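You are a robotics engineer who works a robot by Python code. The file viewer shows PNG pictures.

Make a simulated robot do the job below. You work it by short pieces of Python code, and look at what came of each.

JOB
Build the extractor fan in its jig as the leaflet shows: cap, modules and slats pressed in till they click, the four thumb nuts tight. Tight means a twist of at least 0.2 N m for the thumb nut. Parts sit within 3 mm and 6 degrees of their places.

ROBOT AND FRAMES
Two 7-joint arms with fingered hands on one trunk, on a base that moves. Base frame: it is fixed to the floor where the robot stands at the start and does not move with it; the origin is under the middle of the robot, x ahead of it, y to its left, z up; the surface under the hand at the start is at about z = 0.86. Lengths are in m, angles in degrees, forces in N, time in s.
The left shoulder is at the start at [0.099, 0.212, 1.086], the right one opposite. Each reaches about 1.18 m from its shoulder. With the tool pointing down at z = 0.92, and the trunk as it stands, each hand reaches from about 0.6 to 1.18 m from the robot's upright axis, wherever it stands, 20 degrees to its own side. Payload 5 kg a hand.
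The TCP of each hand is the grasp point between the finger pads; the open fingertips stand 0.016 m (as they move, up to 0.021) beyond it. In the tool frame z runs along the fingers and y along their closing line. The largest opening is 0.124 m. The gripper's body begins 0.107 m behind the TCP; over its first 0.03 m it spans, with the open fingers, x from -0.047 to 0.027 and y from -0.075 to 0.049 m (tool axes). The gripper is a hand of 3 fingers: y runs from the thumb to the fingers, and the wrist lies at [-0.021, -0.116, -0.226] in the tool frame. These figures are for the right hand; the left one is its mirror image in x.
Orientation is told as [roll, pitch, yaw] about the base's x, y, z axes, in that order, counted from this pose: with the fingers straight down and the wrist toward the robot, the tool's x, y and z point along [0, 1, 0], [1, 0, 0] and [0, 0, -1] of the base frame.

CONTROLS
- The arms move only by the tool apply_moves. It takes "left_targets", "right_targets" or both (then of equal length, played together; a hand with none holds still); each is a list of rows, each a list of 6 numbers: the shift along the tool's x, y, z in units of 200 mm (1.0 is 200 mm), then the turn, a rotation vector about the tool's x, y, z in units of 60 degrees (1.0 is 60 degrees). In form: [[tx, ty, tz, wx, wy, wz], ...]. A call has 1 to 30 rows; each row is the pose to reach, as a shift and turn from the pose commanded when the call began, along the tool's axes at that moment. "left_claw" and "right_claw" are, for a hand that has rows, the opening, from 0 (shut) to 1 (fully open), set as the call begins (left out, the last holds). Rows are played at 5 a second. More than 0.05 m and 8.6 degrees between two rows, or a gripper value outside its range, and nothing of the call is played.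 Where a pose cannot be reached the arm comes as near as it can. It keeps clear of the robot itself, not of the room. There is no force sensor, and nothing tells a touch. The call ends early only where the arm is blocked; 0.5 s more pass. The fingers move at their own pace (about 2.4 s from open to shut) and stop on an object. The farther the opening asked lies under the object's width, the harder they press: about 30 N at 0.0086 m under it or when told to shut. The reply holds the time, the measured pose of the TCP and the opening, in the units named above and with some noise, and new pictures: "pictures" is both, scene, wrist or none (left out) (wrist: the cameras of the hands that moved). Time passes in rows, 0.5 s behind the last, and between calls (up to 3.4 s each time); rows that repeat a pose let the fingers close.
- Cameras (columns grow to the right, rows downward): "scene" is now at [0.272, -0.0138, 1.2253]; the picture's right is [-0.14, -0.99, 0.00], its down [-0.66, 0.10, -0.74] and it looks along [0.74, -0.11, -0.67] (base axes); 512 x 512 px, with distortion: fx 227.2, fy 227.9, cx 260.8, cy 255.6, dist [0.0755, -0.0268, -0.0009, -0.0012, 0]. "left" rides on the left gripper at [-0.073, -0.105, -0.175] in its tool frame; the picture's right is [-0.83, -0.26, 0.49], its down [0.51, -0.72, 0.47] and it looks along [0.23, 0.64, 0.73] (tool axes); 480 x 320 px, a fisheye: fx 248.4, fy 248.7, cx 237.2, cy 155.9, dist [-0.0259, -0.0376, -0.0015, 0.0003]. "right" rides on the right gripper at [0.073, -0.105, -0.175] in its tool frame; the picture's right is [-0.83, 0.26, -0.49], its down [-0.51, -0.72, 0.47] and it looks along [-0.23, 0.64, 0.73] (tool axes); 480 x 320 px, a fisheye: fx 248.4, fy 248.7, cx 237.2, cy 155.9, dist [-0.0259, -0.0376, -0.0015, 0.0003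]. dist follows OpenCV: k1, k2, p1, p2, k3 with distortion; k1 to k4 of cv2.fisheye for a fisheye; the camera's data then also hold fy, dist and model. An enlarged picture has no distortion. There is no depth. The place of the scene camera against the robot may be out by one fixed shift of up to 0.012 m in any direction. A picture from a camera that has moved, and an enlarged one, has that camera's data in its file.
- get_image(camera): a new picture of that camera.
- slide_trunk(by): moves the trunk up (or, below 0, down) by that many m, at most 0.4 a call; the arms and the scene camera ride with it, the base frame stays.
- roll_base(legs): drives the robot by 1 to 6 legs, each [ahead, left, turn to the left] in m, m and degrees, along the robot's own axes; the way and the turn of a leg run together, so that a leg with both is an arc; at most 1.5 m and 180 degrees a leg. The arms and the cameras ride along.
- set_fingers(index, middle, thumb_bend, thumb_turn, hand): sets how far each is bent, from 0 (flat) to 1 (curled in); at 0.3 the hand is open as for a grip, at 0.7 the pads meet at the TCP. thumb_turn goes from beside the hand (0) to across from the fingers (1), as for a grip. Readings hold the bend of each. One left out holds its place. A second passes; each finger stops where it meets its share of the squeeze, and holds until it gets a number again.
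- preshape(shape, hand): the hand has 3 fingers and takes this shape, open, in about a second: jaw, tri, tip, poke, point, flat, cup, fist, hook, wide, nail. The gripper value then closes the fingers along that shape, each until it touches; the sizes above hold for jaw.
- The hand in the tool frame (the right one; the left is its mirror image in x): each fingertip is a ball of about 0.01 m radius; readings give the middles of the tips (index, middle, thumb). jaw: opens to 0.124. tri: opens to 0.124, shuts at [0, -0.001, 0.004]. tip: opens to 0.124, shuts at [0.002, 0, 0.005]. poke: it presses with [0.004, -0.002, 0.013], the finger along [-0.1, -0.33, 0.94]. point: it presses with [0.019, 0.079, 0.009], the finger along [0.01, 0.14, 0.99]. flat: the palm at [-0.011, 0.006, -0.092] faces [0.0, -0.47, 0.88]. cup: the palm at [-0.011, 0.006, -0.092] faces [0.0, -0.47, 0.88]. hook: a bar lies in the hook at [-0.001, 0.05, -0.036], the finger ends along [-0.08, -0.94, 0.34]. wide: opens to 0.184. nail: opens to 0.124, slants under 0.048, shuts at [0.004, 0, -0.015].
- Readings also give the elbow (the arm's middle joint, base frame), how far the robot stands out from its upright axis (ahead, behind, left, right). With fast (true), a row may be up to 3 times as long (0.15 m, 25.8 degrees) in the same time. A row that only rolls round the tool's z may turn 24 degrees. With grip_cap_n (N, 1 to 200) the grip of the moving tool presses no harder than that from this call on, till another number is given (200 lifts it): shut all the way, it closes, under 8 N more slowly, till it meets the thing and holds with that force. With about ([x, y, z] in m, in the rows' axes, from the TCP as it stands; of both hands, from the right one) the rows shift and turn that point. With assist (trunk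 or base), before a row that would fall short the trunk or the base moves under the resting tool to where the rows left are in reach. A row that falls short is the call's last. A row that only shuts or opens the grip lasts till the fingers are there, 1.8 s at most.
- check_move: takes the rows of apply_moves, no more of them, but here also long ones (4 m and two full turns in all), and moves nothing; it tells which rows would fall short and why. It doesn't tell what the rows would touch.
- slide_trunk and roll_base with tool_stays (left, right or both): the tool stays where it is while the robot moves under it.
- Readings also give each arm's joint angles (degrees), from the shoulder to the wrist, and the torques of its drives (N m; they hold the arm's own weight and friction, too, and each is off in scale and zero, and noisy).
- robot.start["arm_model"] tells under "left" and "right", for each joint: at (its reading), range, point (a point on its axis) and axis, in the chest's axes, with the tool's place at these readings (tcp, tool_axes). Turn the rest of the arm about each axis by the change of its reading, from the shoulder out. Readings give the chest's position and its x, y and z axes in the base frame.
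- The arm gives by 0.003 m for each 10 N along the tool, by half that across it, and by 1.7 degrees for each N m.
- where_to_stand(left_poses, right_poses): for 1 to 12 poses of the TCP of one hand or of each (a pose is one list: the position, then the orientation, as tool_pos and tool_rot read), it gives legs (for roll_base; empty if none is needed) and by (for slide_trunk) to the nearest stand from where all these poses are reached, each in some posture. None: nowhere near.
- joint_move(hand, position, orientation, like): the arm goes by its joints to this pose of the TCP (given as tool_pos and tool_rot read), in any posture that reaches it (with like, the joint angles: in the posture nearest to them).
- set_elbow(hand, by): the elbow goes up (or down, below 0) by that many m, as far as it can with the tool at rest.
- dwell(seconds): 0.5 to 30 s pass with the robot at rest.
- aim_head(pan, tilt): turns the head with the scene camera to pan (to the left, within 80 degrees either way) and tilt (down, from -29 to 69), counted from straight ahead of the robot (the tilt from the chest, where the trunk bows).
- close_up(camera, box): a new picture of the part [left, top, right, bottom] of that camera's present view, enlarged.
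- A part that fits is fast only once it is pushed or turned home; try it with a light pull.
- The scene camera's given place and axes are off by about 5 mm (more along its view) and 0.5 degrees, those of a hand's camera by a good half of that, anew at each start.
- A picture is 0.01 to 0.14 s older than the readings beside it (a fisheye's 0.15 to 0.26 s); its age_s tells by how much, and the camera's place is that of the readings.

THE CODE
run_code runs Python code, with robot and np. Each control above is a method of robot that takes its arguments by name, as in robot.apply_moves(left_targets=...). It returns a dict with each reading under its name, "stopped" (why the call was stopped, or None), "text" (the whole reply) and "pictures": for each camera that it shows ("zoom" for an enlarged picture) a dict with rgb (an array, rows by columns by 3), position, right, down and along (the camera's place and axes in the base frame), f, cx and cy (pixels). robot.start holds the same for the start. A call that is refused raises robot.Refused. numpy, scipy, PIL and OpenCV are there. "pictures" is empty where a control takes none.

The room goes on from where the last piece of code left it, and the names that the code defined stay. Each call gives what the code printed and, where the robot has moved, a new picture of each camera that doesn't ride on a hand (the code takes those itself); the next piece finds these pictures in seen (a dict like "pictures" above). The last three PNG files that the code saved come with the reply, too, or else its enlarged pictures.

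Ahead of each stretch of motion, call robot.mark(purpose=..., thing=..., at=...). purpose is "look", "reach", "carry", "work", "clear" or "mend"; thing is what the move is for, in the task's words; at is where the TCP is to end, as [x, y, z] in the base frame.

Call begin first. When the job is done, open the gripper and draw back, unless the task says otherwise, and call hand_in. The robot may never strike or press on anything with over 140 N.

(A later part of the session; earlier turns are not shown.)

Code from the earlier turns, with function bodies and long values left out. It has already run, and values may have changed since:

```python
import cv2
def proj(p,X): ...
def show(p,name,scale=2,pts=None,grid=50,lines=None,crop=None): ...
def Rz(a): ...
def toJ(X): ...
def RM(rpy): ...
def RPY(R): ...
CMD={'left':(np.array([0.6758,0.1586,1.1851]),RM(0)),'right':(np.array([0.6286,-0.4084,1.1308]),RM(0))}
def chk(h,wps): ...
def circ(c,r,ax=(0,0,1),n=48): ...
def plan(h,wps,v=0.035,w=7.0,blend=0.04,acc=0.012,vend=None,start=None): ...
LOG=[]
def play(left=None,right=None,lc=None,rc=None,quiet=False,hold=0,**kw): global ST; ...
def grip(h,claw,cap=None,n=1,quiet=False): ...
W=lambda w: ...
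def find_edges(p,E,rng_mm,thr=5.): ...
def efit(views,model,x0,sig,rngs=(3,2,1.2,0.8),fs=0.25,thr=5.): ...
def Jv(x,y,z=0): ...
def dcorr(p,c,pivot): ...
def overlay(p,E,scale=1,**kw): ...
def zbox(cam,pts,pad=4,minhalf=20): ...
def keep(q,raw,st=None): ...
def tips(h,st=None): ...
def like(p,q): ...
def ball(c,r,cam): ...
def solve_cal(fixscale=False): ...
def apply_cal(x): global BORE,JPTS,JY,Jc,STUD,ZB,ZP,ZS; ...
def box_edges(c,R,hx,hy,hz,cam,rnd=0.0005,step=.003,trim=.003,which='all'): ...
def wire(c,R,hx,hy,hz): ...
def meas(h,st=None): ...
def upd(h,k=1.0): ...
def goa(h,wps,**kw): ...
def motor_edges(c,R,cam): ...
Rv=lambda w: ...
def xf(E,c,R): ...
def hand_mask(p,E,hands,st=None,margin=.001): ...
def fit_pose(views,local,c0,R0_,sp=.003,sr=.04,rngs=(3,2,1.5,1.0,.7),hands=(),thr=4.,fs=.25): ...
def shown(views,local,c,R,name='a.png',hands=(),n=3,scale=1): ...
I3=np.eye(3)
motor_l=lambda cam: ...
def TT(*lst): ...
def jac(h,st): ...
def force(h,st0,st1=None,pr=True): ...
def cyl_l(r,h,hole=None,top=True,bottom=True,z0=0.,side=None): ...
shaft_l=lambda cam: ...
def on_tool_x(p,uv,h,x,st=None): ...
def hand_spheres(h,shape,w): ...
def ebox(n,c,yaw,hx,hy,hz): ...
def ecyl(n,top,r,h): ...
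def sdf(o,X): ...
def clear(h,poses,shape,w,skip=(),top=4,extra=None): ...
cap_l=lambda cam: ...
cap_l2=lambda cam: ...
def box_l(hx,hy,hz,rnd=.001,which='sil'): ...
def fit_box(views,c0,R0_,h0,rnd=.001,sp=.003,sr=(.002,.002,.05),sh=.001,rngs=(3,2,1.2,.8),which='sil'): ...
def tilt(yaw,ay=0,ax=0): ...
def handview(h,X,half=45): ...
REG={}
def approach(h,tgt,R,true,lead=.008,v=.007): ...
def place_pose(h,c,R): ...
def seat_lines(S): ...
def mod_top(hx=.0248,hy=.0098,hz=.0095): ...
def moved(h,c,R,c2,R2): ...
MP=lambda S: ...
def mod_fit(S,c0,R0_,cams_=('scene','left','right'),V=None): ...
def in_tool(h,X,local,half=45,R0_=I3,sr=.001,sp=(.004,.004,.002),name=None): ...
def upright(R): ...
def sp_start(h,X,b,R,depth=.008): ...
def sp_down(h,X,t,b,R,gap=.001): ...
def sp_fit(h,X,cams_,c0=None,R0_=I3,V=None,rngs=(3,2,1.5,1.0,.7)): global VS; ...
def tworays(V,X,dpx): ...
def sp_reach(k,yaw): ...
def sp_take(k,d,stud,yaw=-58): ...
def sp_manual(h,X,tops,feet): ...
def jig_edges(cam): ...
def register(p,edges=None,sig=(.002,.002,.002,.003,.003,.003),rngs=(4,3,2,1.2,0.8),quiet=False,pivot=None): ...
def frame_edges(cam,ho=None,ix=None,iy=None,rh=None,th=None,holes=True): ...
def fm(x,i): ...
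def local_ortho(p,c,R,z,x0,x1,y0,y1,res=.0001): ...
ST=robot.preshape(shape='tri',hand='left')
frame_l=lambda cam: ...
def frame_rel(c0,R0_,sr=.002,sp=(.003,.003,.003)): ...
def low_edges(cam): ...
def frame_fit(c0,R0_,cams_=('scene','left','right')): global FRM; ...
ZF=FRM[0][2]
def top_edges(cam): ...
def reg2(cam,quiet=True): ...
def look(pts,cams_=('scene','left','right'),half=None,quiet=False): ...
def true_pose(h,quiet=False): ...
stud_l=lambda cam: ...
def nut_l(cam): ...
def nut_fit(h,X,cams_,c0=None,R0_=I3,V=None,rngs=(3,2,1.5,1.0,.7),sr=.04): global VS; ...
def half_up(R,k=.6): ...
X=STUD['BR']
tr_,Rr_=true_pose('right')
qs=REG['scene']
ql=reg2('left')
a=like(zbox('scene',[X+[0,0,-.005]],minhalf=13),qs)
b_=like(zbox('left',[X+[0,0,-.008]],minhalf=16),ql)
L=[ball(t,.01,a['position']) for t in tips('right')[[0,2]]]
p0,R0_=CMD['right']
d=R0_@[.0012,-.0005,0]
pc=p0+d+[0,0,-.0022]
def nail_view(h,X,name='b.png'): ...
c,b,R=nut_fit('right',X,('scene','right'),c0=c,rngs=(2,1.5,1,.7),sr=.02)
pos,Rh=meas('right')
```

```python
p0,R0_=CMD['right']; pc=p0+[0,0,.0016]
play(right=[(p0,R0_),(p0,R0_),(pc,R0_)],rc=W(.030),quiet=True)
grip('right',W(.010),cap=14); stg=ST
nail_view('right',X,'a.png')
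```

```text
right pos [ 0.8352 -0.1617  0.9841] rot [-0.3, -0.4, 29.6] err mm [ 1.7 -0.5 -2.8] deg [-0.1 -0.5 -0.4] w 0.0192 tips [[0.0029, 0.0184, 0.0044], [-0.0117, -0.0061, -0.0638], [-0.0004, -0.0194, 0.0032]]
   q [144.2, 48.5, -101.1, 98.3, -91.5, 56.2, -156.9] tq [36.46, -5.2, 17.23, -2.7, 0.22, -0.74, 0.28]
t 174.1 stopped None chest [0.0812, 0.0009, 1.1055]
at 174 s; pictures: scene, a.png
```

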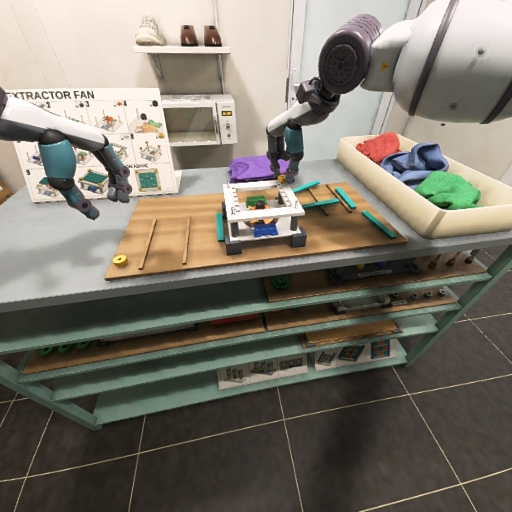

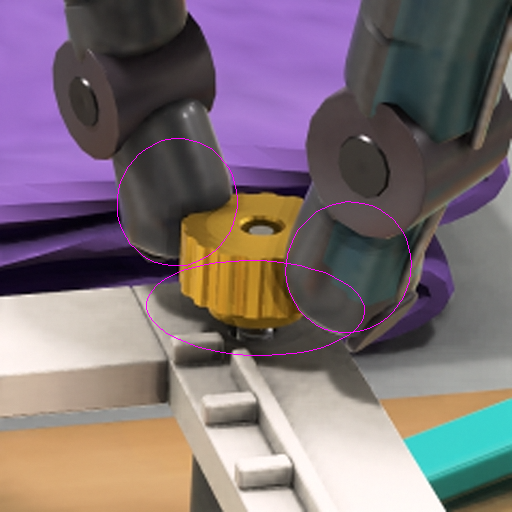

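```python
def turn_rows(h,off,ang,dz=0.,step=8.):
    p0,R0_=CMD[h]; c=p0+R0_@np.array([off[0],off[1],0]); N=int(np.ceil(abs(ang)/step))+1; out=[]
    s=np.r_[0,np.cumsum(np.r_[.5,np.ones(N-2),.5])]; s/=s[-1]
    for u in s[1:]:
        Q=Rz(ang*u); out.append((c+Q@(p0-c)+[0,0,dz*u],Q@R0_))
    return out
Rp=turn_rows('right',(.0015,-.0002),-165); print(len(Rp),chk('right',Rp[::3]+[Rp[-1]]).split('\n')[0])
play(right=Rp)
c,b,R=nut_fit('right',X,('scene','right'),c0=c-[0,0,.001],rngs=(3,2,1.5,1,.7),sr=.02)
```

```text
22 every row is in reach
right pos [ 0.8319 -0.1593  0.9868] rot [0.3, 0.2, -135.1] err mm [ 0.5 -0.2 -0.1] deg [-0.1 -0.4 -0.1] w 0.0182 tips [[0.002, 0.0179, 0.0055], [-0.0116, -0.0024, -0.0725], [0.0004, -0.0209, 0.003]]
   q [152.6, 14.2, -126.4, 63.0, -59.0, 115.0, -8.9] tq [43.66, -1.28, 10.7, -8.57, 0.42, 1.71, 0.05]
t 179.0 stopped None chest [0.0828, -0.0011, 1.1007]
reg scene [-0.   0.2  0.7] [ 0.08  0.1  -0.04] bias -0.04 [(207, 252, 0.06)] [0.34 0.08 0.19]
reg right [-2.8 -1.2 -3.1] [-0.09 -0.05  0.2 ] bias 0.04 [(94, 224, 0.13)] [0.31 0.16 0.3 ]
fit [ 0.833  -0.1603  0.982 ] shift mm [0.  0.2 0.5] xyz deg [0. 0. 0.] [(55, 71), (49, 67)] sd [0.11 0.1  0.08] [0.7 0.5 1.1]
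foot - stud tip [  0.1   0.1 -13.2] top above frame 17.5 tilt [ 0. -0.]
at 179 s; pictures: scene, a.png
```

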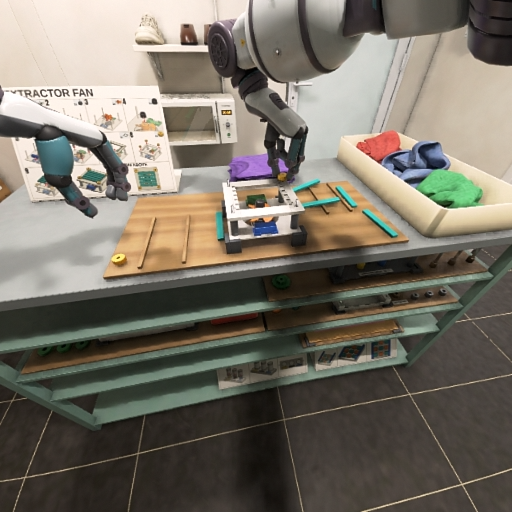

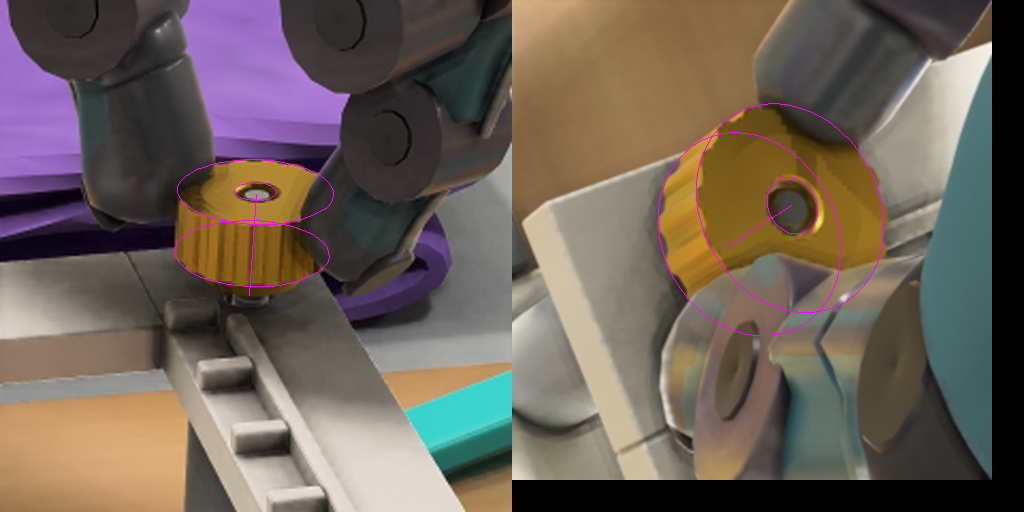

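```python
import inspect
print(CMD['right'][0], RPY(CMD['right'][1]), X)
c,R=None,None
r=nut_fit('right',X,('scene','right'))
```

```text
[ 0.8314 -0.1591  0.9869] [   0.    0. -135.] [ 0.8329 -0.1603  0.9815]
reg scene [-0.   0.2  0.7] [ 0.08  0.1  -0.04] bias -0.04 [(207, 252, 0.06)] [0.34 0.08 0.19]
reg right [-2.8 -1.2 -3.1] [-0.09 -0.05  0.2 ] bias 0.04 [(94, 224, 0.13)] [0.31 0.16 0.3 ]
fit [ 0.833  -0.1603  0.982 ] shift mm [ 0.3 -0.2 -2.8] xyz deg [0.1 0.1 0. ] [(57, 71), (50, 67)] sd [0.11 0.1  0.08] [0.8 0.6 2.3]
foot - stud tip [  0.1   0.  -13.2] top above frame 17.5 tilt [ 0.1 -0.1]
at 179 s; pictures: a.png
```

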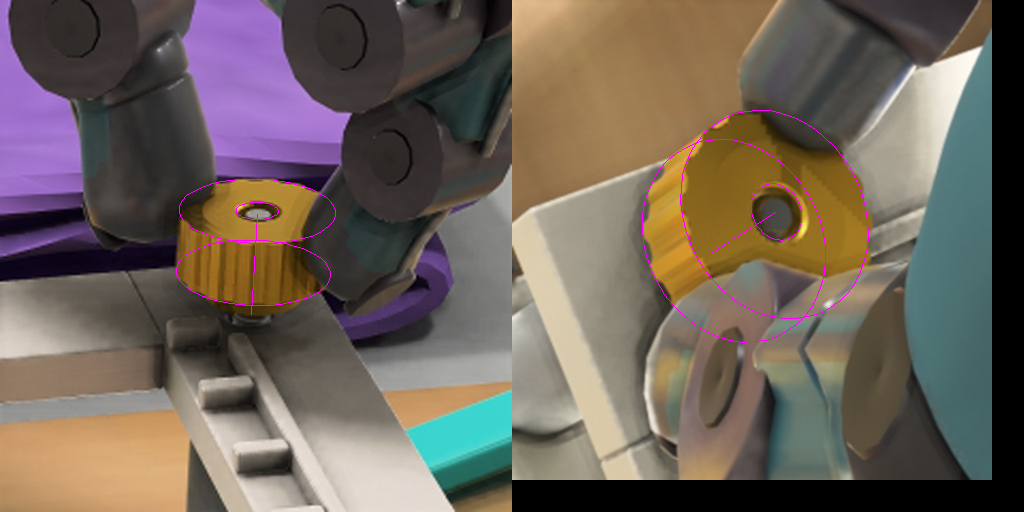

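```python
p0,R0_=CMD['right']
print([ (round(l[1].get('right_width'),4), l[1].get('clock')) for l in LOG[-12:]])
print(chk('right',[(p0,y) for y in (-90,-45,0,30,40,50,60,70)]))
print(chk('right',[(p0,y) for y in (-145,-155,-165,-175)]))
print(robot.start['arm_model']['right'])
```

```text
[(0.0227, 157.5), (0.0199, 160.9), (0.0222, 163.5), (0.0223, 164.4), (0.0222, 165.8), (0.0217, 167.2), (0.0339, 169.3), (0.0339, 169.8), (0.0194, 171.1), (0.0288, 172.8), (0.0192, 174.1), (0.0182, 179.0)]
every row is in reach
right fingertips at the last pose, as now bent (base frame): [[0.835, -0.142, 0.982], [0.841, -0.167, 1.059], [0.824, -0.18, 0.984]]
every row is in reach
right fingertips at the last pose, as now bent (base frame): [[0.813, -0.163, 0.982], [0.833, -0.148, 1.059], [0.852, -0.158, 0.984]]
{'at': [102.89, 67.48, -22.25, 117.5, -103.53, 106.89, -144.54], 'range': [[-66.0, 170.0], [-23.0, 147.0], [-147.0, 147.0], [2.0, 144.0], [-164.0, 164.0], [-115.0, 115.0], [-172.0, 172.0]], 'point': [[0.02, -0.128, 0.0], [0.02, -0.2117, 0.0], [0.0736, -0.3443, 0.0122], [0.2034, -0.6485, 0.076], [0.21, -0.597, 0.2123], [0.1941, -0.4303, 0.4616], [0.2468, -0.4303, 0.4457]], 'axis': [[0.0, -1.0, 0.0], [0.223, 0.0, -0.9748], [0.3733, -0.9238, 0.0854], [-0.9179, -0.3544, 0.1784], [-0.053, 0.5552, 0.83], [-0.1676, 0.8144, -0.5555], [0.9573, 0.0, -0.2889]], 'slides': [False, False, False, False, False, False, False], 'tcp': [0.4207, -0.409, 0.348], 'tool_axes': [[0.0, 1.0, -0.0002], [0.8069, 0.0001, 0.5907], [0.5907, -0.0001, -0.8069]]}
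at 179 s; pictures: scene
```

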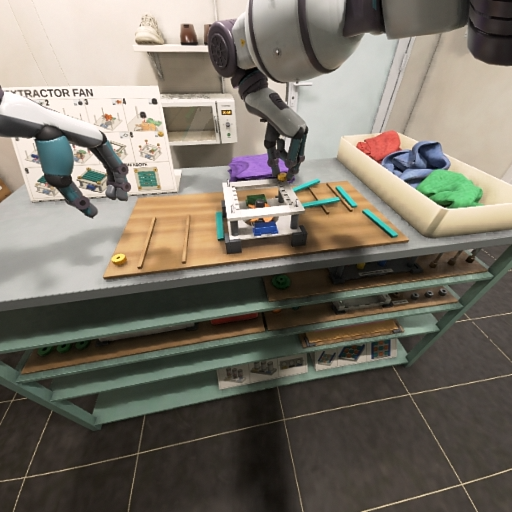

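```python
print(chk('right',[(p0,y) for y in range(-145,-320,-10)]))
print(chk('right',[(p0,y) for y in range(-120,140,15)]))
for l in LOG[-8:]:
    print(l[1]['clock'],l[1]['right_tool_pos'],l[1]['right_tool_rot'],l[1]['right_joint angles'],l[1]['right_elbow'])
a=nail_view('right',X)
```

```text
every row is in reach
right fingertips at the last pose, as now bent (base frame): [[0.842, -0.146, 0.982], [0.837, -0.17, 1.059], [0.816, -0.175, 0.984]]
right hand would fall short: row 12 (row 12: joint 7 at its end (1 is at the shoulder); short by 0.0 m and 5.0 degrees; another posture of the arm reaches the last pose; with assist the robot looks for a place from which the rows are in reach)
right fingertips at the last pose, as now bent (base frame): [[0.817, -0.149, 0.982], [0.841, -0.153, 1.059], [0.846, -0.175, 0.984]]
165.8 [0.8345, -0.1624, 0.9918] [-1.2, -0.9, 20.2] [145.9, 47.9, -102.4, 100.9, -99.3, 59.1, -142.7] [0.4241, -0.5433, 1.2066]
167.2 [0.833, -0.1615, 0.9837] [-1.2, -1.0, 20.2] [146.2, 47.9, -103.6, 101.1, -99.6, 58.0, -142.2] [0.4257, -0.5442, 1.2056]
169.3 [0.8345, -0.1615, 0.9891] [-0.1, -0.3, 29.9] [144.4, 48.5, -101.1, 98.1, -91.2, 56.3, -157.4] [0.4231, -0.5459, 1.1964]
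169.8 [0.8334, -0.1621, 0.9848] [-0.1, -0.3, 29.8] [144.2, 48.6, -101.2, 98.6, -91.7, 56.1, -156.8] [0.4216, -0.5475, 1.1945]
171.1 [0.8339, -0.162, 0.9843] [-0.3, -0.2, 29.6] [144.2, 48.6, -101.2, 98.5, -91.7, 56.1, -156.7] [0.4216, -0.5475, 1.1945]
172.8 [0.8347, -0.1617, 0.9845] [-0.2, -0.2, 29.9] [144.2, 48.5, -101.1, 98.3, -91.5, 56.2, -157.0] [0.4216, -0.5475, 1.1945]
174.1 [0.8352, -0.1617, 0.9841] [-0.3, -0.4, 29.6] [144.2, 48.5, -101.1, 98.3, -91.5, 56.2, -156.9] [0.427, -0.546, 1.1968]
179.0 [0.8319, -0.1593, 0.9868] [0.3, 0.2, -135.1] [152.6, 14.2, -126.4, 63.0, -59.0, 115.0, -8.9] [0.5298, -0.3021, 1.2812]
at 179 s; pictures: scene, b.png
```

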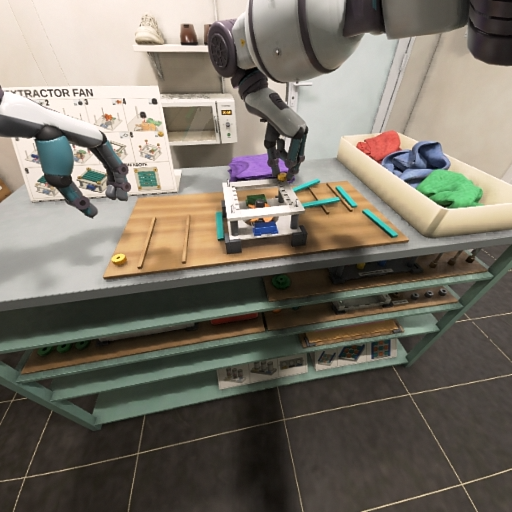

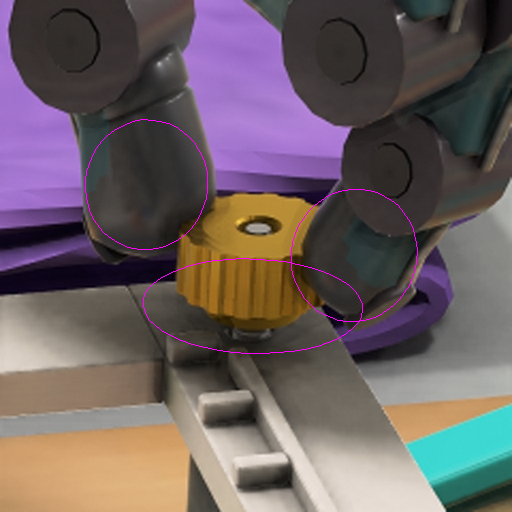

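```python
OFF={'right':np.array([.0015,-.0002]),'left':np.array([-.0015,-.0002])}
def gpose(h,C,yaw,z,tl=0.):
    R=RM(yaw)@Rv(np.radians([tl,0,0])); p=np.array([C[0],C[1],z])-RM(yaw)@np.r_[OFF[h],0]
    return p,R
def back_rows(h,C,y0,y1,z1,lift=.003,tl=0.,step=16.,wait=2):
    """open hand turns back counter-clockwise from y0 to y1, a little lifted"""
    p0,R0_=CMD[h]; zt=max(p0[2],z1)+lift; pc=np.array([C[0],C[1],zt]); out=[(p0,R0_)]*wait
    out.append(((p0+pc)/2,RM(y0+2)@Rv(np.radians([tl/2,0,0])))); out.append((pc,RM(y0+9)))
    n=int(np.ceil((y1-y0-18)/step))
    out+=[(pc,RM(y0+9+(y1-y0-18)*(i+1)/n)) for i in range(n)]
    pe,Re=gpose(h,C,y1,z1,tl)
    out.append(((pe+pc)/2,RM(y1-2)@Rv(np.radians([tl/2,0,0])))); out.append((pe,Re)); return out
CB=np.array([.8326,-.1600])
robot.mark(purpose='work',thing='thumb nut (back right): turn down',at=[.8326,-.16,.987])
r=play(right=back_rows('right',CB,-135,30,.9869),rc=W(.035),hold=1)
c,b,R=nut_fit('right',X,('scene','right'),c0=np.array([.833,-.1603,.982]))
a=nail_view('right',X)
```

```text
right pos [ 0.8334 -0.1625  0.9859] rot [-0.2, -0.2, 30.2] err mm [-0.1 -1.3 -1. ] deg [-0.1 -0.3  0.2] w 0.0363 tips [[0.0011, 0.0266, 0.0045], [-0.0134, -0.0052, -0.0569], [-0.0003, -0.0287, 0.0037]]
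   q [147.7, 48.1, -105.6, 98.3, -89.0, 53.8, -157.7] tq [35.34, -6.41, 17.2, -4.68, 0.0, -0.98, 0.32]
t 183.8 stopped None chest [0.0809, 0.0001, 1.1045]
reg scene [-0.3  0.4  1.1] [-0.05  0.04 -0.01] bias 0.03 [(208, 254, 0.06)] [0.35 0.08 0.2 ]
reg right [-0.7  0.6 -1.7] [-0.06  0.27  0.01] bias 0.13 [(152, 214, 0.1)] [0.08 0.09 0.16]
fit [ 0.833  -0.1604  0.982 ] shift mm [ 0.  -0.1  0. ] xyz deg [-0.1 -0.2  0. ] [(78, 94), (83, 99)] sd [0.15 0.08 0.12] [0.6 0.4 2.3]
foot - stud tip [  0.2  -0.1 -13.2] top above frame 17.5 tilt [-0.2  0.1]
at 184 s; pictures: scene, a.png, b.png
```

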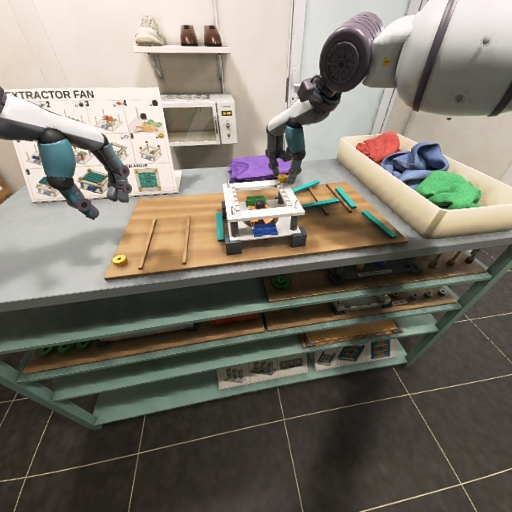

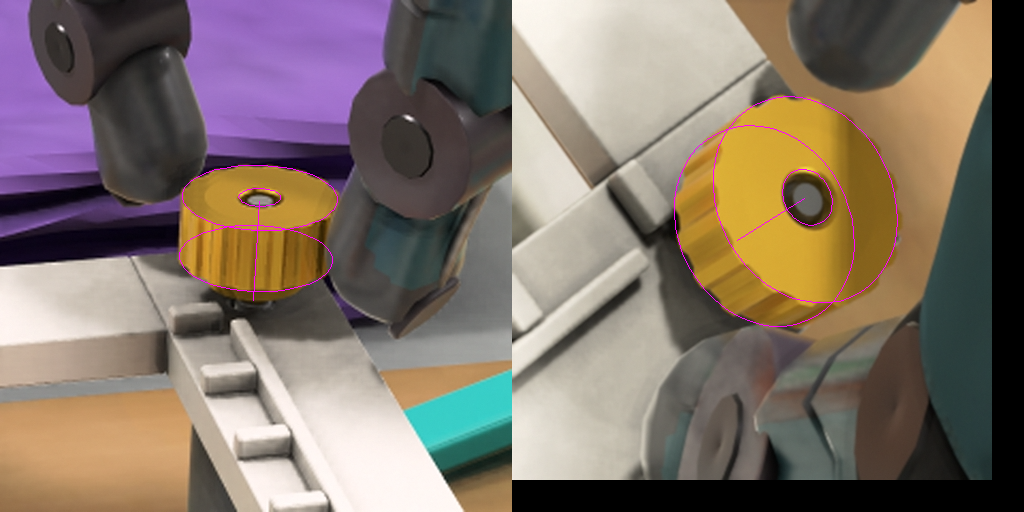

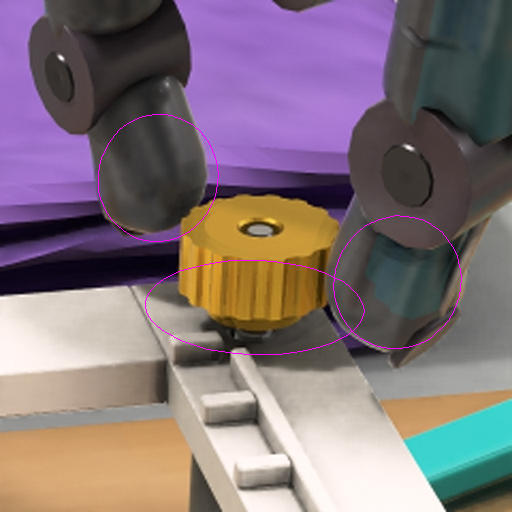

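```python
def fwd_rows(h,C,y0,y1,z0,z1,tl=0.,step=8.,wait=3):
    N=int(np.ceil(abs(y1-y0)/step))+1; s=np.r_[0,np.cumsum(np.r_[.5,np.ones(N-2),.5])]; s/=s[-1]
    return [gpose(h,C,y0,z0,tl)]*wait+[gpose(h,C,y0+(y1-y0)*u,z0+(z1-z0)*u,tl) for u in s[1:]]
r=play(right=fwd_rows('right',CB,30,-140,.9869,.9864,wait=4),rc=W(.010),grip_cap_n=12,hold=1)
c,b,R=nut_fit('right',X,('scene','right'),c0=np.array([.833,-.1603,.9815]))
```

```text
right pos [ 0.8315 -0.1604  0.9919] rot [0.7, 0.3, -139.9] err mm [ 0.  -1.4  5.5] deg [-0.3 -0.7  0.1] w 0.0183 tips [[0.004, 0.0107, 0.0024], [-0.0129, -0.0023, -0.0712], [0.0011, -0.0116, 0.0008]]
   q [152.4, 13.7, -127.0, 61.2, -56.2, 115.6, -5.1] tq [36.61, -0.97, 6.61, -6.53, 0.74, 0.66, 0.11]
t 190.2 stopped None chest [0.0817, 0.0004, 1.1019]
reg scene [-0.1  0.4  1. ] [-0.05  0.04  0.02] bias -0.03 [(211, 253, 0.06)] [0.34 0.08 0.19]
reg right [-3.9 -2.8 -1.6] [ 0.09 -0.18  0.42] bias 0.06 [(68, 222, 0.22)] [0.34 0.25 0.38]
fit [ 0.833  -0.1605  0.9815] shift mm [-0.  -0.2 -0. ] xyz deg [-0.4  0.7 -0. ] [(51, 58), (13, 30)] sd [0.15 0.12 0.14] [0.9 1.  2.3]
foot - stud tip [ -0.1  -0.3 -13.7] top above frame 16.9 tilt [0.7 0.4]
at 190 s; pictures: scene, a.png
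```

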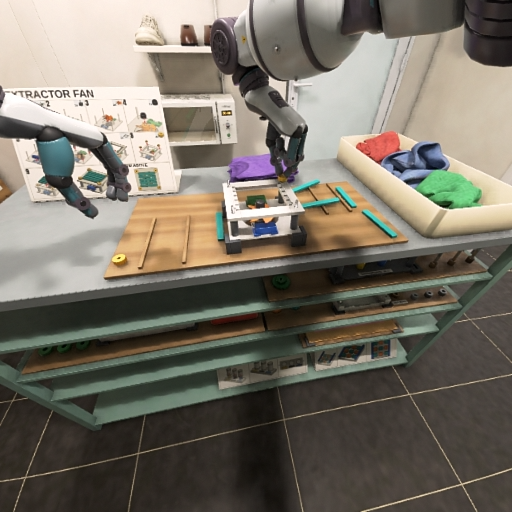

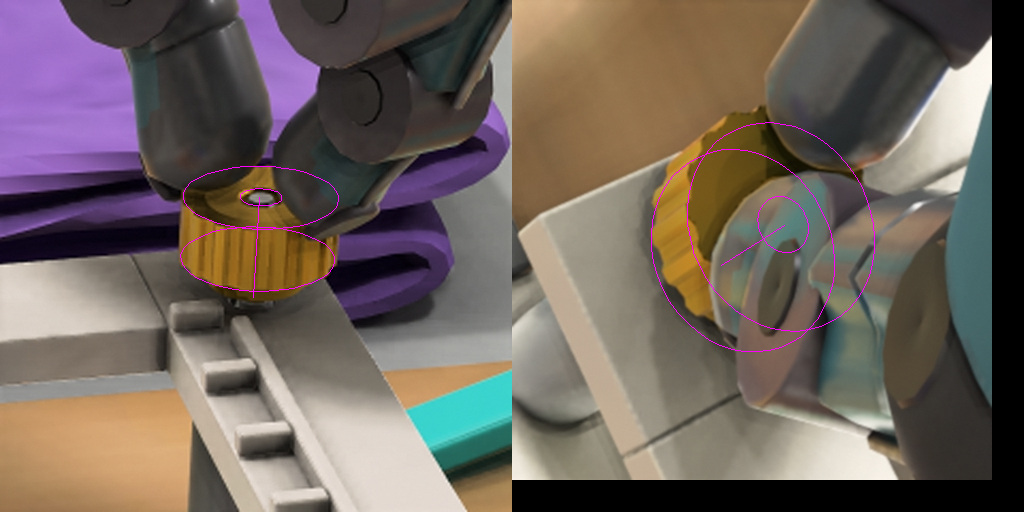

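```python
def cycle_rows(h,C,ya,yb,z0,z1,lift=.006,sb=20.,sf=13.):
    """lift, roll back (ccw) from the present yaw to ya, sink, turn cw to yb"""
    p0,R0_=CMD[h]; y0=RPY(R0_)[2]
    while y0>ya+1: y0-=360
    zt=z0+lift; P_=lambda z:np.array([C[0],C[1],z]); out=[]
    if ya-y0>30:
        out.append(((p0+P_(zt))/2+[0,0,(zt-p0[2])*.25],RM(y0))); out.append((P_(zt),RM(y0+8)))
        n=int(np.ceil((ya-y0-15)/sb)); s=np.r_[0,np.cumsum(np.r_[.75,np.ones(n-2),.75])]; s/=s[-1]
        out+=[(P_(zt),RM(y0+8+(ya-y0-15)*u)) for u in s[1:]]
    out+=[(P_(z0+lift*.5),RM(ya)),(P_(z1),RM(ya-2))]
    n=int(np.ceil((ya-2-yb)/sf))+1; s=np.r_[0,np.cumsum(np.r_[.6,np.ones(n-2),.5])]; s/=s[-1]
    out+=[(P_(z1),RM(ya-2+(yb-ya+2)*u)) for u in s[1:]]
    return out
CB=np.array([.8338,-.1597])
top=.9814
rows=cycle_rows('right',CB,38,-142,top+.0083,top+.008); print(len(rows))
r=play(right=rows,rc=W(.017),grip_cap_n=14)
c,b,R=nut_fit('right',X,('scene',),c0=np.array([.833,-.1603,.981]),sr=.003)
a=nail_view('right',X)
```

```text
28
right pos [ 0.8326 -0.1611  0.9911] rot [0.4, -0.2, -142.2] err mm [-1.2 -1.4  1.7] deg [-0.4 -0.1 -0.2] w 0.0162 tips [[0.0016, 0.0194, 0.0054], [-0.013, -0.0042, -0.0562], [-0.0016, -0.02, 0.0036]]
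   q [152.0, 12.8, -128.8, 59.6, -54.0, 115.3, -4.4] tq [42.91, -1.15, 8.56, -8.8, 0.01, 1.19, 0.34]
t 196.1 stopped None chest [0.0816, 0.0002, 1.1055]
reg scene [-0.2  0.4  1. ] [-0.02  0.06  0.05] bias -0.02 [(210, 255, 0.07)] [0.34 0.08 0.19]
fit [ 0.8333 -0.1604  0.9813] shift mm [ 0.3 -0.1  0.3] xyz deg [ 0. -0. -0.] [(61, 73)] sd [2.31 0.58 1.06] [0.2 0.2 0.2]
foot - stud tip [  0.4  -0.  -13.9] top above frame 16.8 tilt [-0. -0.]
at 196 s; pictures: scene, a.png, b.png
```

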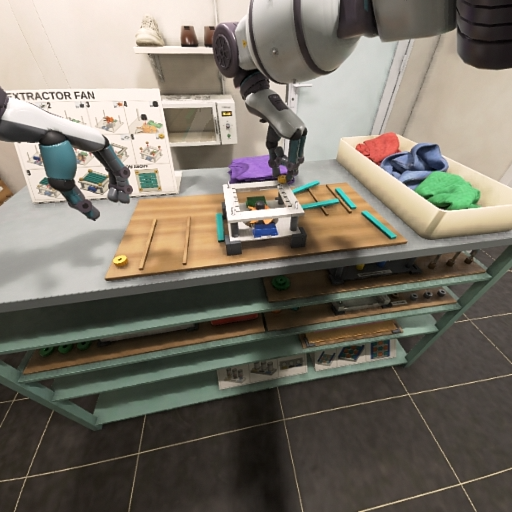

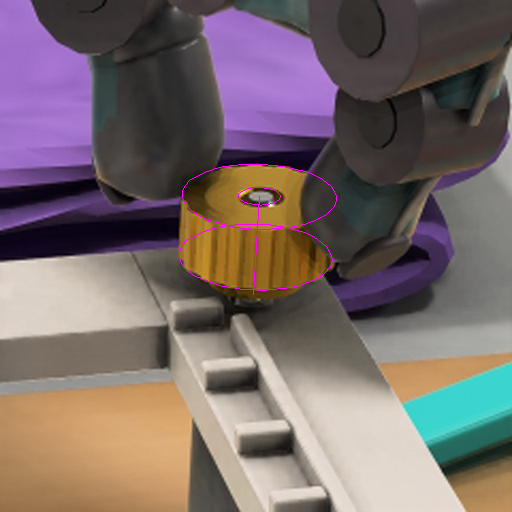

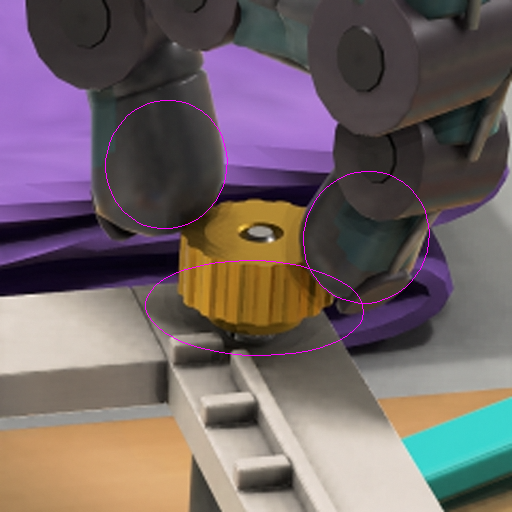

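```python
import io,contextlib
def nut_z(XY,z0,h='right',n=3,save=True):
    zs=[];XY=np.array(XY[:2])
    for i in range(n):
        with contextlib.redirect_stdout(io.StringIO()):
            c0=np.r_[XY,z0]; V=look([c0+[0,0,.008],c0-[0,0,.03],c0+[.016,.016,-.01],c0-[.016,.016,.01]],('scene',),half=12)
            c,R=fit_pose(V,nut_l,c0,I3,sp=np.array([2e-5,.0005,.002]),sr=.001,hands=[h] if h else [],rngs=(2.5,1.5,1.0,.7))
        zs.append(c[2])
    print('nut top above frame mm',((np.array(zs)-ZF)*1000).round(2),'y',round(c[1],4))
    if save: show(V[0],'a.png',1,lines=[circ(c,.0126),circ(c,.0034),circ(c-[0,0,.0103],.0126)],grid=0)
    return float(np.median(zs))
top=nut_z((.833,-.1604),.9812)
a=robot.close_up(camera='right',box=zbox('right',[X],minhalf=30)['box']) if False else None
p=handview('right',X,40); show(p,'c.png',1,grid=0)
```

```text
nut top above frame mm [16.89 16.88 16.89] y -0.1603
at 196 s; pictures: a.png, c.png
```

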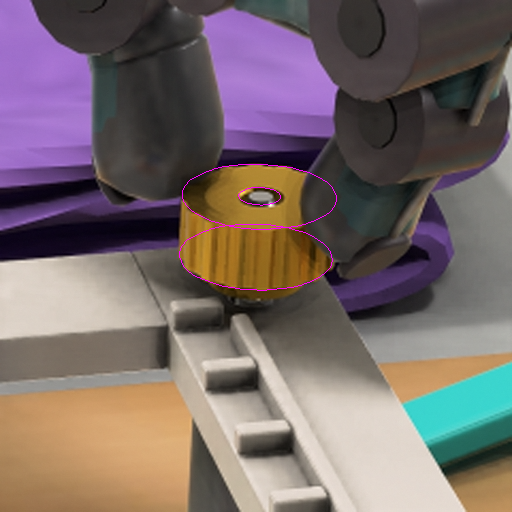

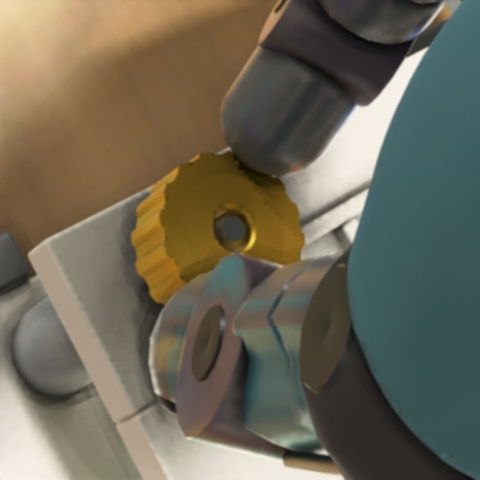

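```python
def back2(h,C,ya,z1,lift=.003,sb=18.,wait=1):
    p0,R0_=CMD[h]; y0=RPY(R0_)[2]
    while y0>ya+1: y0-=360
    zt=max(p0[2],z1)+lift; P_=lambda z:np.array([C[0],C[1],z]); out=[(p0,R0_)]*wait
    out+=[((p0+P_(zt))/2,RM(y0+1)),(P_(zt),RM(y0+8))]
    n=int(np.ceil((ya-y0-17)/sb))+1; s=np.r_[0,np.cumsum(np.r_[.75,np.ones(n-2),.75])]; s/=s[-1]
    out+=[(P_(zt),RM(y0+8+(ya-y0-17)*u)) for u in s[1:]]
    out+=[(P_((zt+z1)/2),RM(ya-2)),(P_(z1),RM(ya))]; return out
def fwd2(h,C,ya,yb,z,sf=12.,wait=2):
    n=int(np.ceil((ya-yb)/sf))+1; s=np.r_[0,np.cumsum(np.r_[.5,np.ones(n-2),.5])]; s/=s[-1]; p=np.array([C[0],C[1],z])
    return [(p,RM(ya))]*wait+[(p,RM(ya+(yb-ya)*u)) for u in s[1:]]
def stroke(h,C,ya,yb,z,wc=.015,cap=14,wo=.034,sf=12.):
    k='lc' if h=='left' else 'rc'
    r=play(**{h:back2(h,C,ya,z),k:W(wo)},quiet=True)
    if r['stopped'] or 'short' in r['text']: raise Exception('back')
    e0=np.array(r[h+'_tool_pos'])-CMD[h][0]
    r=play(**{h:fwd2(h,C,ya,yb,z,sf),k:W(wc)},grip_cap_n=cap,quiet=True)
    if r['stopped'] or 'short' in r['text']: raise Exception('fwd')
    t=np.array(r[h+'_fingertips']); print('t',r['clock'],'err start',(e0*1000).round(1),'end',((np.array(r[h+'_tool_pos'])-CMD[h][0])*1000).round(1),r[h+'_tool_rot'],'w',r[h+'_width'],'tips',(t[[0,2]]*1000).round(1).tolist())
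stroke('right',CB,38,-142,.9864)
top=nut_z((.833,-.1604),top-.0005)
```

```text
t 204.9 err start [-1.2 -0.8  0.2] end [-2.  -2.4  5.8] [0.4, 0.0, -142.1] w 0.0196 tips [[4.0, 10.5, 2.7], [0.9, -13.0, 1.2]]
nut top above frame mm [16.4  16.41 16.41] y -0.1604
at 205 s; pictures: scene, a.png
```

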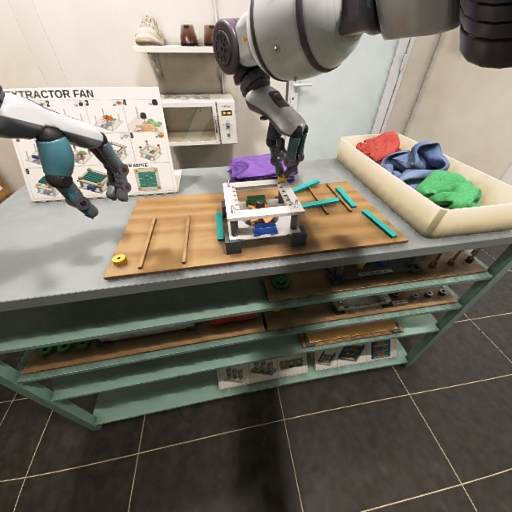

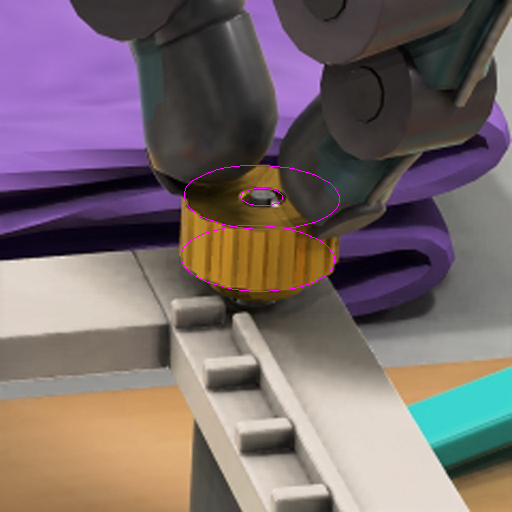

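```python
def cyc(h,C,ya,yb,z1,lift=.012,sb=20.,sf=13.):
    p0,R0_=CMD[h]; y0=RPY(R0_)[2]
    while y0>ya+1: y0-=360
    zt=z1+lift; P_=lambda z:np.array([C[0],C[1],z]); out=[]
    if ya-y0>30:
        out.append(((p0+P_(zt))/2+[0,0,(zt-p0[2])*.1],RM(y0))); out.append((P_(zt),RM(y0+5)))
        n=int(np.ceil((ya-y0-13)/sb)); s=np.r_[0,np.cumsum(np.r_[.7,np.ones(n-2),.75])]; s/=s[-1]
        out+=[(P_(zt),RM(y0+5+(ya-y0-13)*u)) for u in s[1:]]
    out+=[(P_(z1+lift*.55),RM(ya-1)),(P_(z1+lift*.15),RM(ya)),(P_(z1),RM(ya-3))]
    n=int(np.ceil((ya-3-yb)/sf))+1; s=np.r_[0,np.cumsum(np.r_[.6,np.ones(n-2),.5])]; s/=s[-1]
    out+=[(P_(z1),RM(ya-3+(yb-ya+3)*u)) for u in s[1:]]
    return out
def prs(h):
    r=ST; t=np.array(r[h+'_fingertips']); print('t',r['clock'],'err',((np.array(r[h+'_tool_pos'])-CMD[h][0])*1000).round(1),r[h+'_tool_rot'],'w',r[h+'_width'],'tips',(t[[0,2]]*1000).round(1).tolist())
rows=cyc('right',CB,38,-142,.9868); print(len(rows))
r=play(right=rows,rc=W(.017),quiet=True); prs('right')
top=nut_z((.833,-.1604),top-.0005)
```

```text
29
t 211.2 err [ 0.4 -3.5  2. ] [0.3, 0.0, -142.1] w 0.0161 tips [[2.0, 18.4, 4.2], [-0.9, -20.1, 3.6]]
nut top above frame mm [15.98 15.98 15.98] y -0.1602
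at 211 s; pictures: scene, a.png
```

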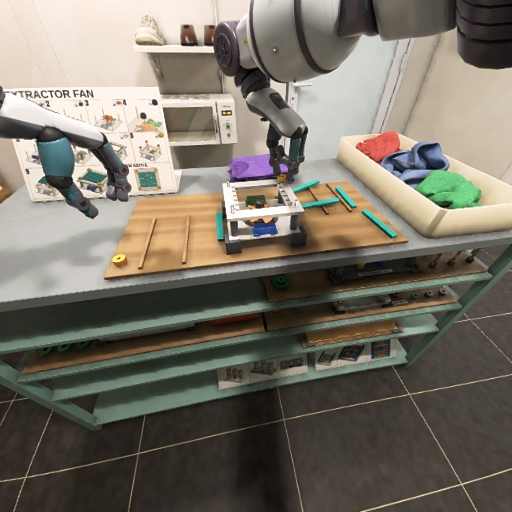

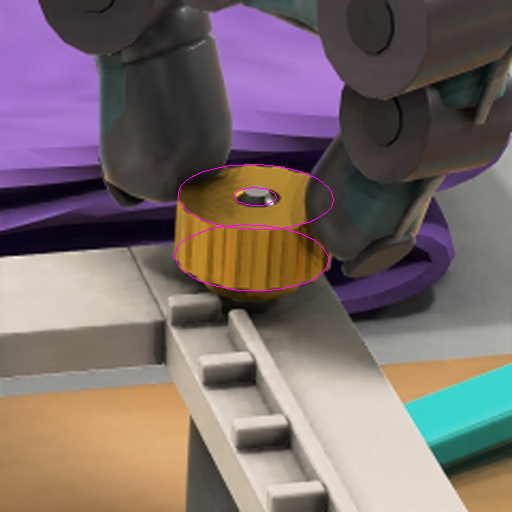

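```python
CB=np.array([.8338,-.1588])
for i in range(3):
    r=play(right=cyc('right',CB,38,-142,top+.0070),rc=W(.014) if i==0 else None,quiet=True); prs('right')
    t0=top; top=nut_z((.833,-.1604),top-.0004)
    if t0-top<.00025 or r['stopped']: break
a=nail_view('right',X)
```

```text
t 217.7 err [-1.8 -2.6  3.8] [0.0, -0.2, -141.9] w 0.012 tips [[2.1, 16.5, 5.7], [-0.8, -16.8, 3.9]]
nut top above frame mm [15.47 15.47 15.47] y -0.1602
t 224.0 err [-0.4 -1.3  3.5] [0.1, 0.0, -142.0] w 0.0124 tips [[2.3, 15.4, 4.9], [-1.6, -18.3, 3.6]]
nut top above frame mm [15.11 15.11 15.1 ] y -0.16
t 230.3 err [ 0.  -1.1  3.8] [0.1, 0.0, -141.9] w 0.0125 tips [[2.3, 15.4, 4.9], [-0.3, -17.7, 3.7]]
nut top above frame mm [14.68 14.68 14.68] y -0.16
at 230 s; pictures: scene, a.png, b.png
```

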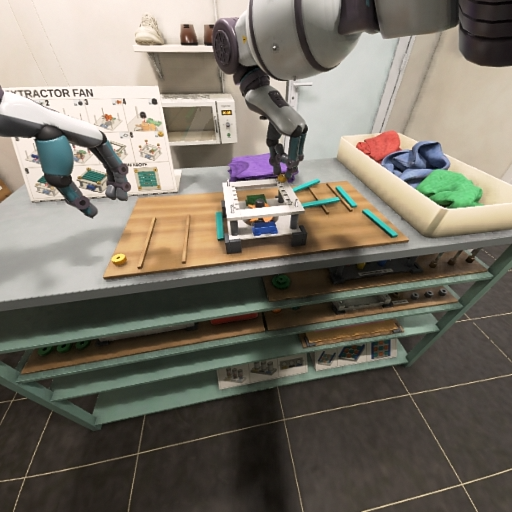

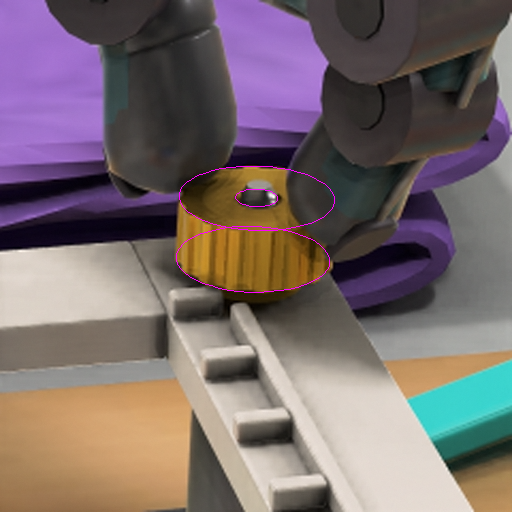

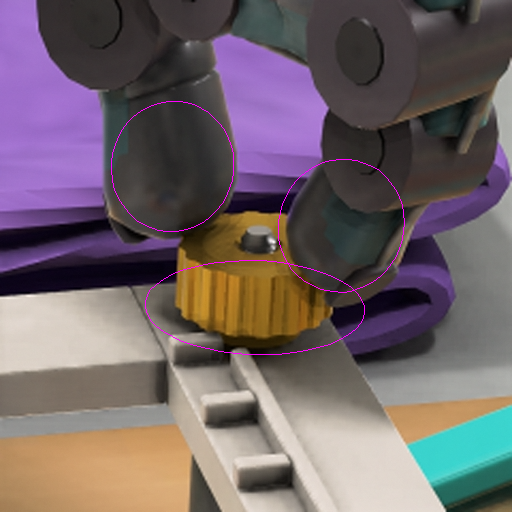

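```python
for i in range(2):
    r=play(right=cyc('right',CB,38,-142,top+.0072),quiet=True); prs('right')
    t0=top; top=nut_z((.833,-.1604),top-.0004)
    if t0-top<.00025 or r['stopped']: break
a=nail_view('right',X)
p=handview('right',X-[0,0,.01],30); show(p,'c.png',1,grid=0)
```

```text
t 236.5 err [-1.3 -2.4  3.4] [0.2, 0.3, -141.7] w 0.0131 tips [[2.3, 15.4, 4.9], [0.4, -18.5, 3.6]]
nut top above frame mm [14.13 14.13 14.13] y -0.1602
t 242.7 err [-1.4 -2.5  3.7] [0.1, 0.0, -142.0] w 0.0147 tips [[3.3, 15.4, 5.0], [0.1, -17.4, 3.0]]
nut top above frame mm [13.77 13.77 13.77] y -0.1602
at 243 s; pictures: scene, a.png, b.png, c.png
```

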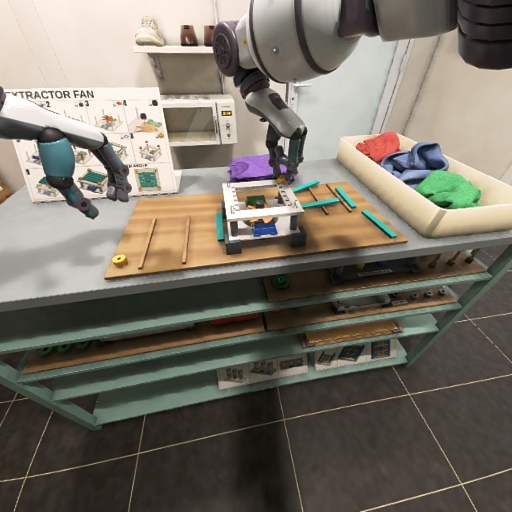

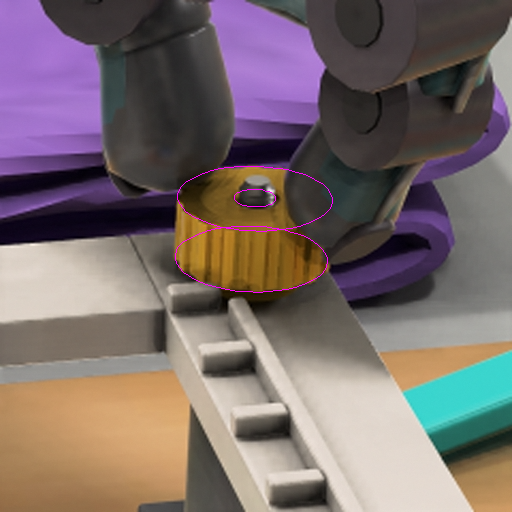

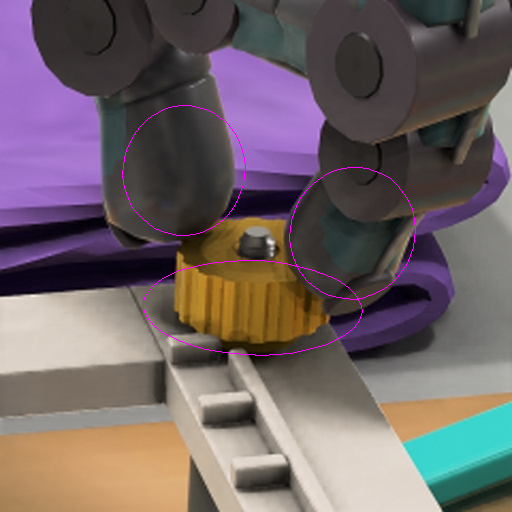

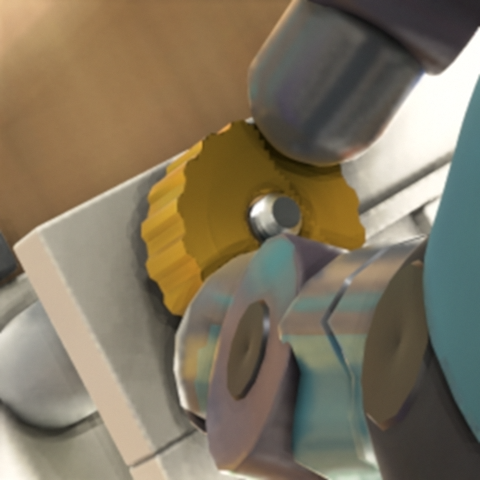

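```python
def TL(yaw,tl): return RM(yaw)@Rv(np.radians([tl,0,0]))
# sign check: thumb (tool -y) must go down
print((TL(0,-1.5)@np.array([0,-.021,0]))[2]*1000)
TLT=-1.5 if (TL(0,-1.5)@np.array([0,-.021,0]))[2]<0 else 1.5
def knurl(XY,ztop,cam='scene',n=2):
    """brightness round the nut's side, by azimuth"""
    out=[]
    for i in range(n):
        with contextlib.redirect_stdout(io.StringIO()):
            p=look([np.r_[XY,ztop+.006],np.r_[XY,ztop-.016]],(cam,),half=9)[0]
        d=np.array(p['position'])-np.r_[XY,ztop]; a0=np.degrees(np.arctan2(d[1],d[0])); az=np.arange(round(a0)-60,round(a0)+60,.5)
        g=p['rgb'].astype(float)[...,:2].mean(2); s=0
        for dz in np.linspace(.003,.008,11):
            u=proj(p,np.c_[XY[0]+.0124*np.cos(np.radians(az)),XY[1]+.0124*np.sin(np.radians(az)),np.full(len(az),ztop-dz)])
            s=s+cv2.remap(g.astype(np.float32),u[:,0].astype(np.float32)[None],u[:,1].astype(np.float32)[None],cv2.INTER_LINEAR)[0]
        out.append(s/11)
    return az,np.mean(out,0),p
import cv2
from scipy.ndimage import gaussian_filter1d
az,s,p=knurl(np.array([.833,-.1603]),top)
hp=np.log(s)-gaussian_filter1d(np.log(s),20)
print([(N,round(abs(np.sum(hp*np.hanning(len(hp))*np.exp(1j*N*np.radians(az)))),2)) for N in range(14,42)])
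ZL=.9823
p0,R0_=CMD['right']
rows=[(p0+[0,0,.002],R0_)]+plan('right',[(np.r_[CB,p0[2]+.003],-125),(np.r_[CB,ZL+.002],TL(-92,TLT)),(np.r_[CB,ZL],TL(-86,TLT))],w=8.,start=(p0+[0,0,.002],R0_),blend=0)
print(len(rows))
r=play(right=rows,rc=W(.034),hold=1); 
a=nail_view('right',X); p=handview('right',X-[0,0,.01],35); show(p,'c.png',1,grid=0)
```

```text
-0.5497159144653362
[(14, np.float64(5.16)), (15, np.float64(4.35)), (16, np.float64(3.11)), (17, np.float64(2.33)), (18, np.float64(2.19)), (19, np.float64(1.87)), (20, np.float64(1.13)), (21, np.float64(0.57)), (22, np.float64(0.84)), (23, np.float64(0.88)), (24, np.float64(0.58)), (25, np.float64(0.43)), (26, np.float64(0.43)), (27, np.float64(1.0)), (28, np.float64(2.58)), (29, np.float64(4.57)), (30, np.float64(6.36)), (31, np.float64(7.34)), (32, np.float64(7.23)), (33, np.float64(6.09)), (34, np.float64(4.32)), (35, np.float64(2.48)), (36, np.float64(1.04)), (37, np.float64(0.2)), (38, np.float64(0.14)), (39, np.float64(0.31)), (40, np.float64(0.43)), (41, np.float64(0.35))]
11
right pos [ 0.8338 -0.1607  0.9818] rot [0.0, -1.2, -86.1] err mm [ 0.  -1.9 -0.5] deg [ 0.3  0.  -0.1] w 0.0357 tips [[0.0013, 0.0265, 0.0056], [-0.0121, -0.0034, -0.0577], [0.0002, -0.0274, 0.0028]]
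   q [157.6, 19.7, -125.3, 83.4, -82.8, 101.3, -43.4] tq [41.09, -1.77, 11.77, -8.53, -0.74, 1.02, 0.31]
t 245.6 stopped None chest [0.0821, -0.0003, 1.1026]
at 246 s; pictures: scene, b.png, c.png
```

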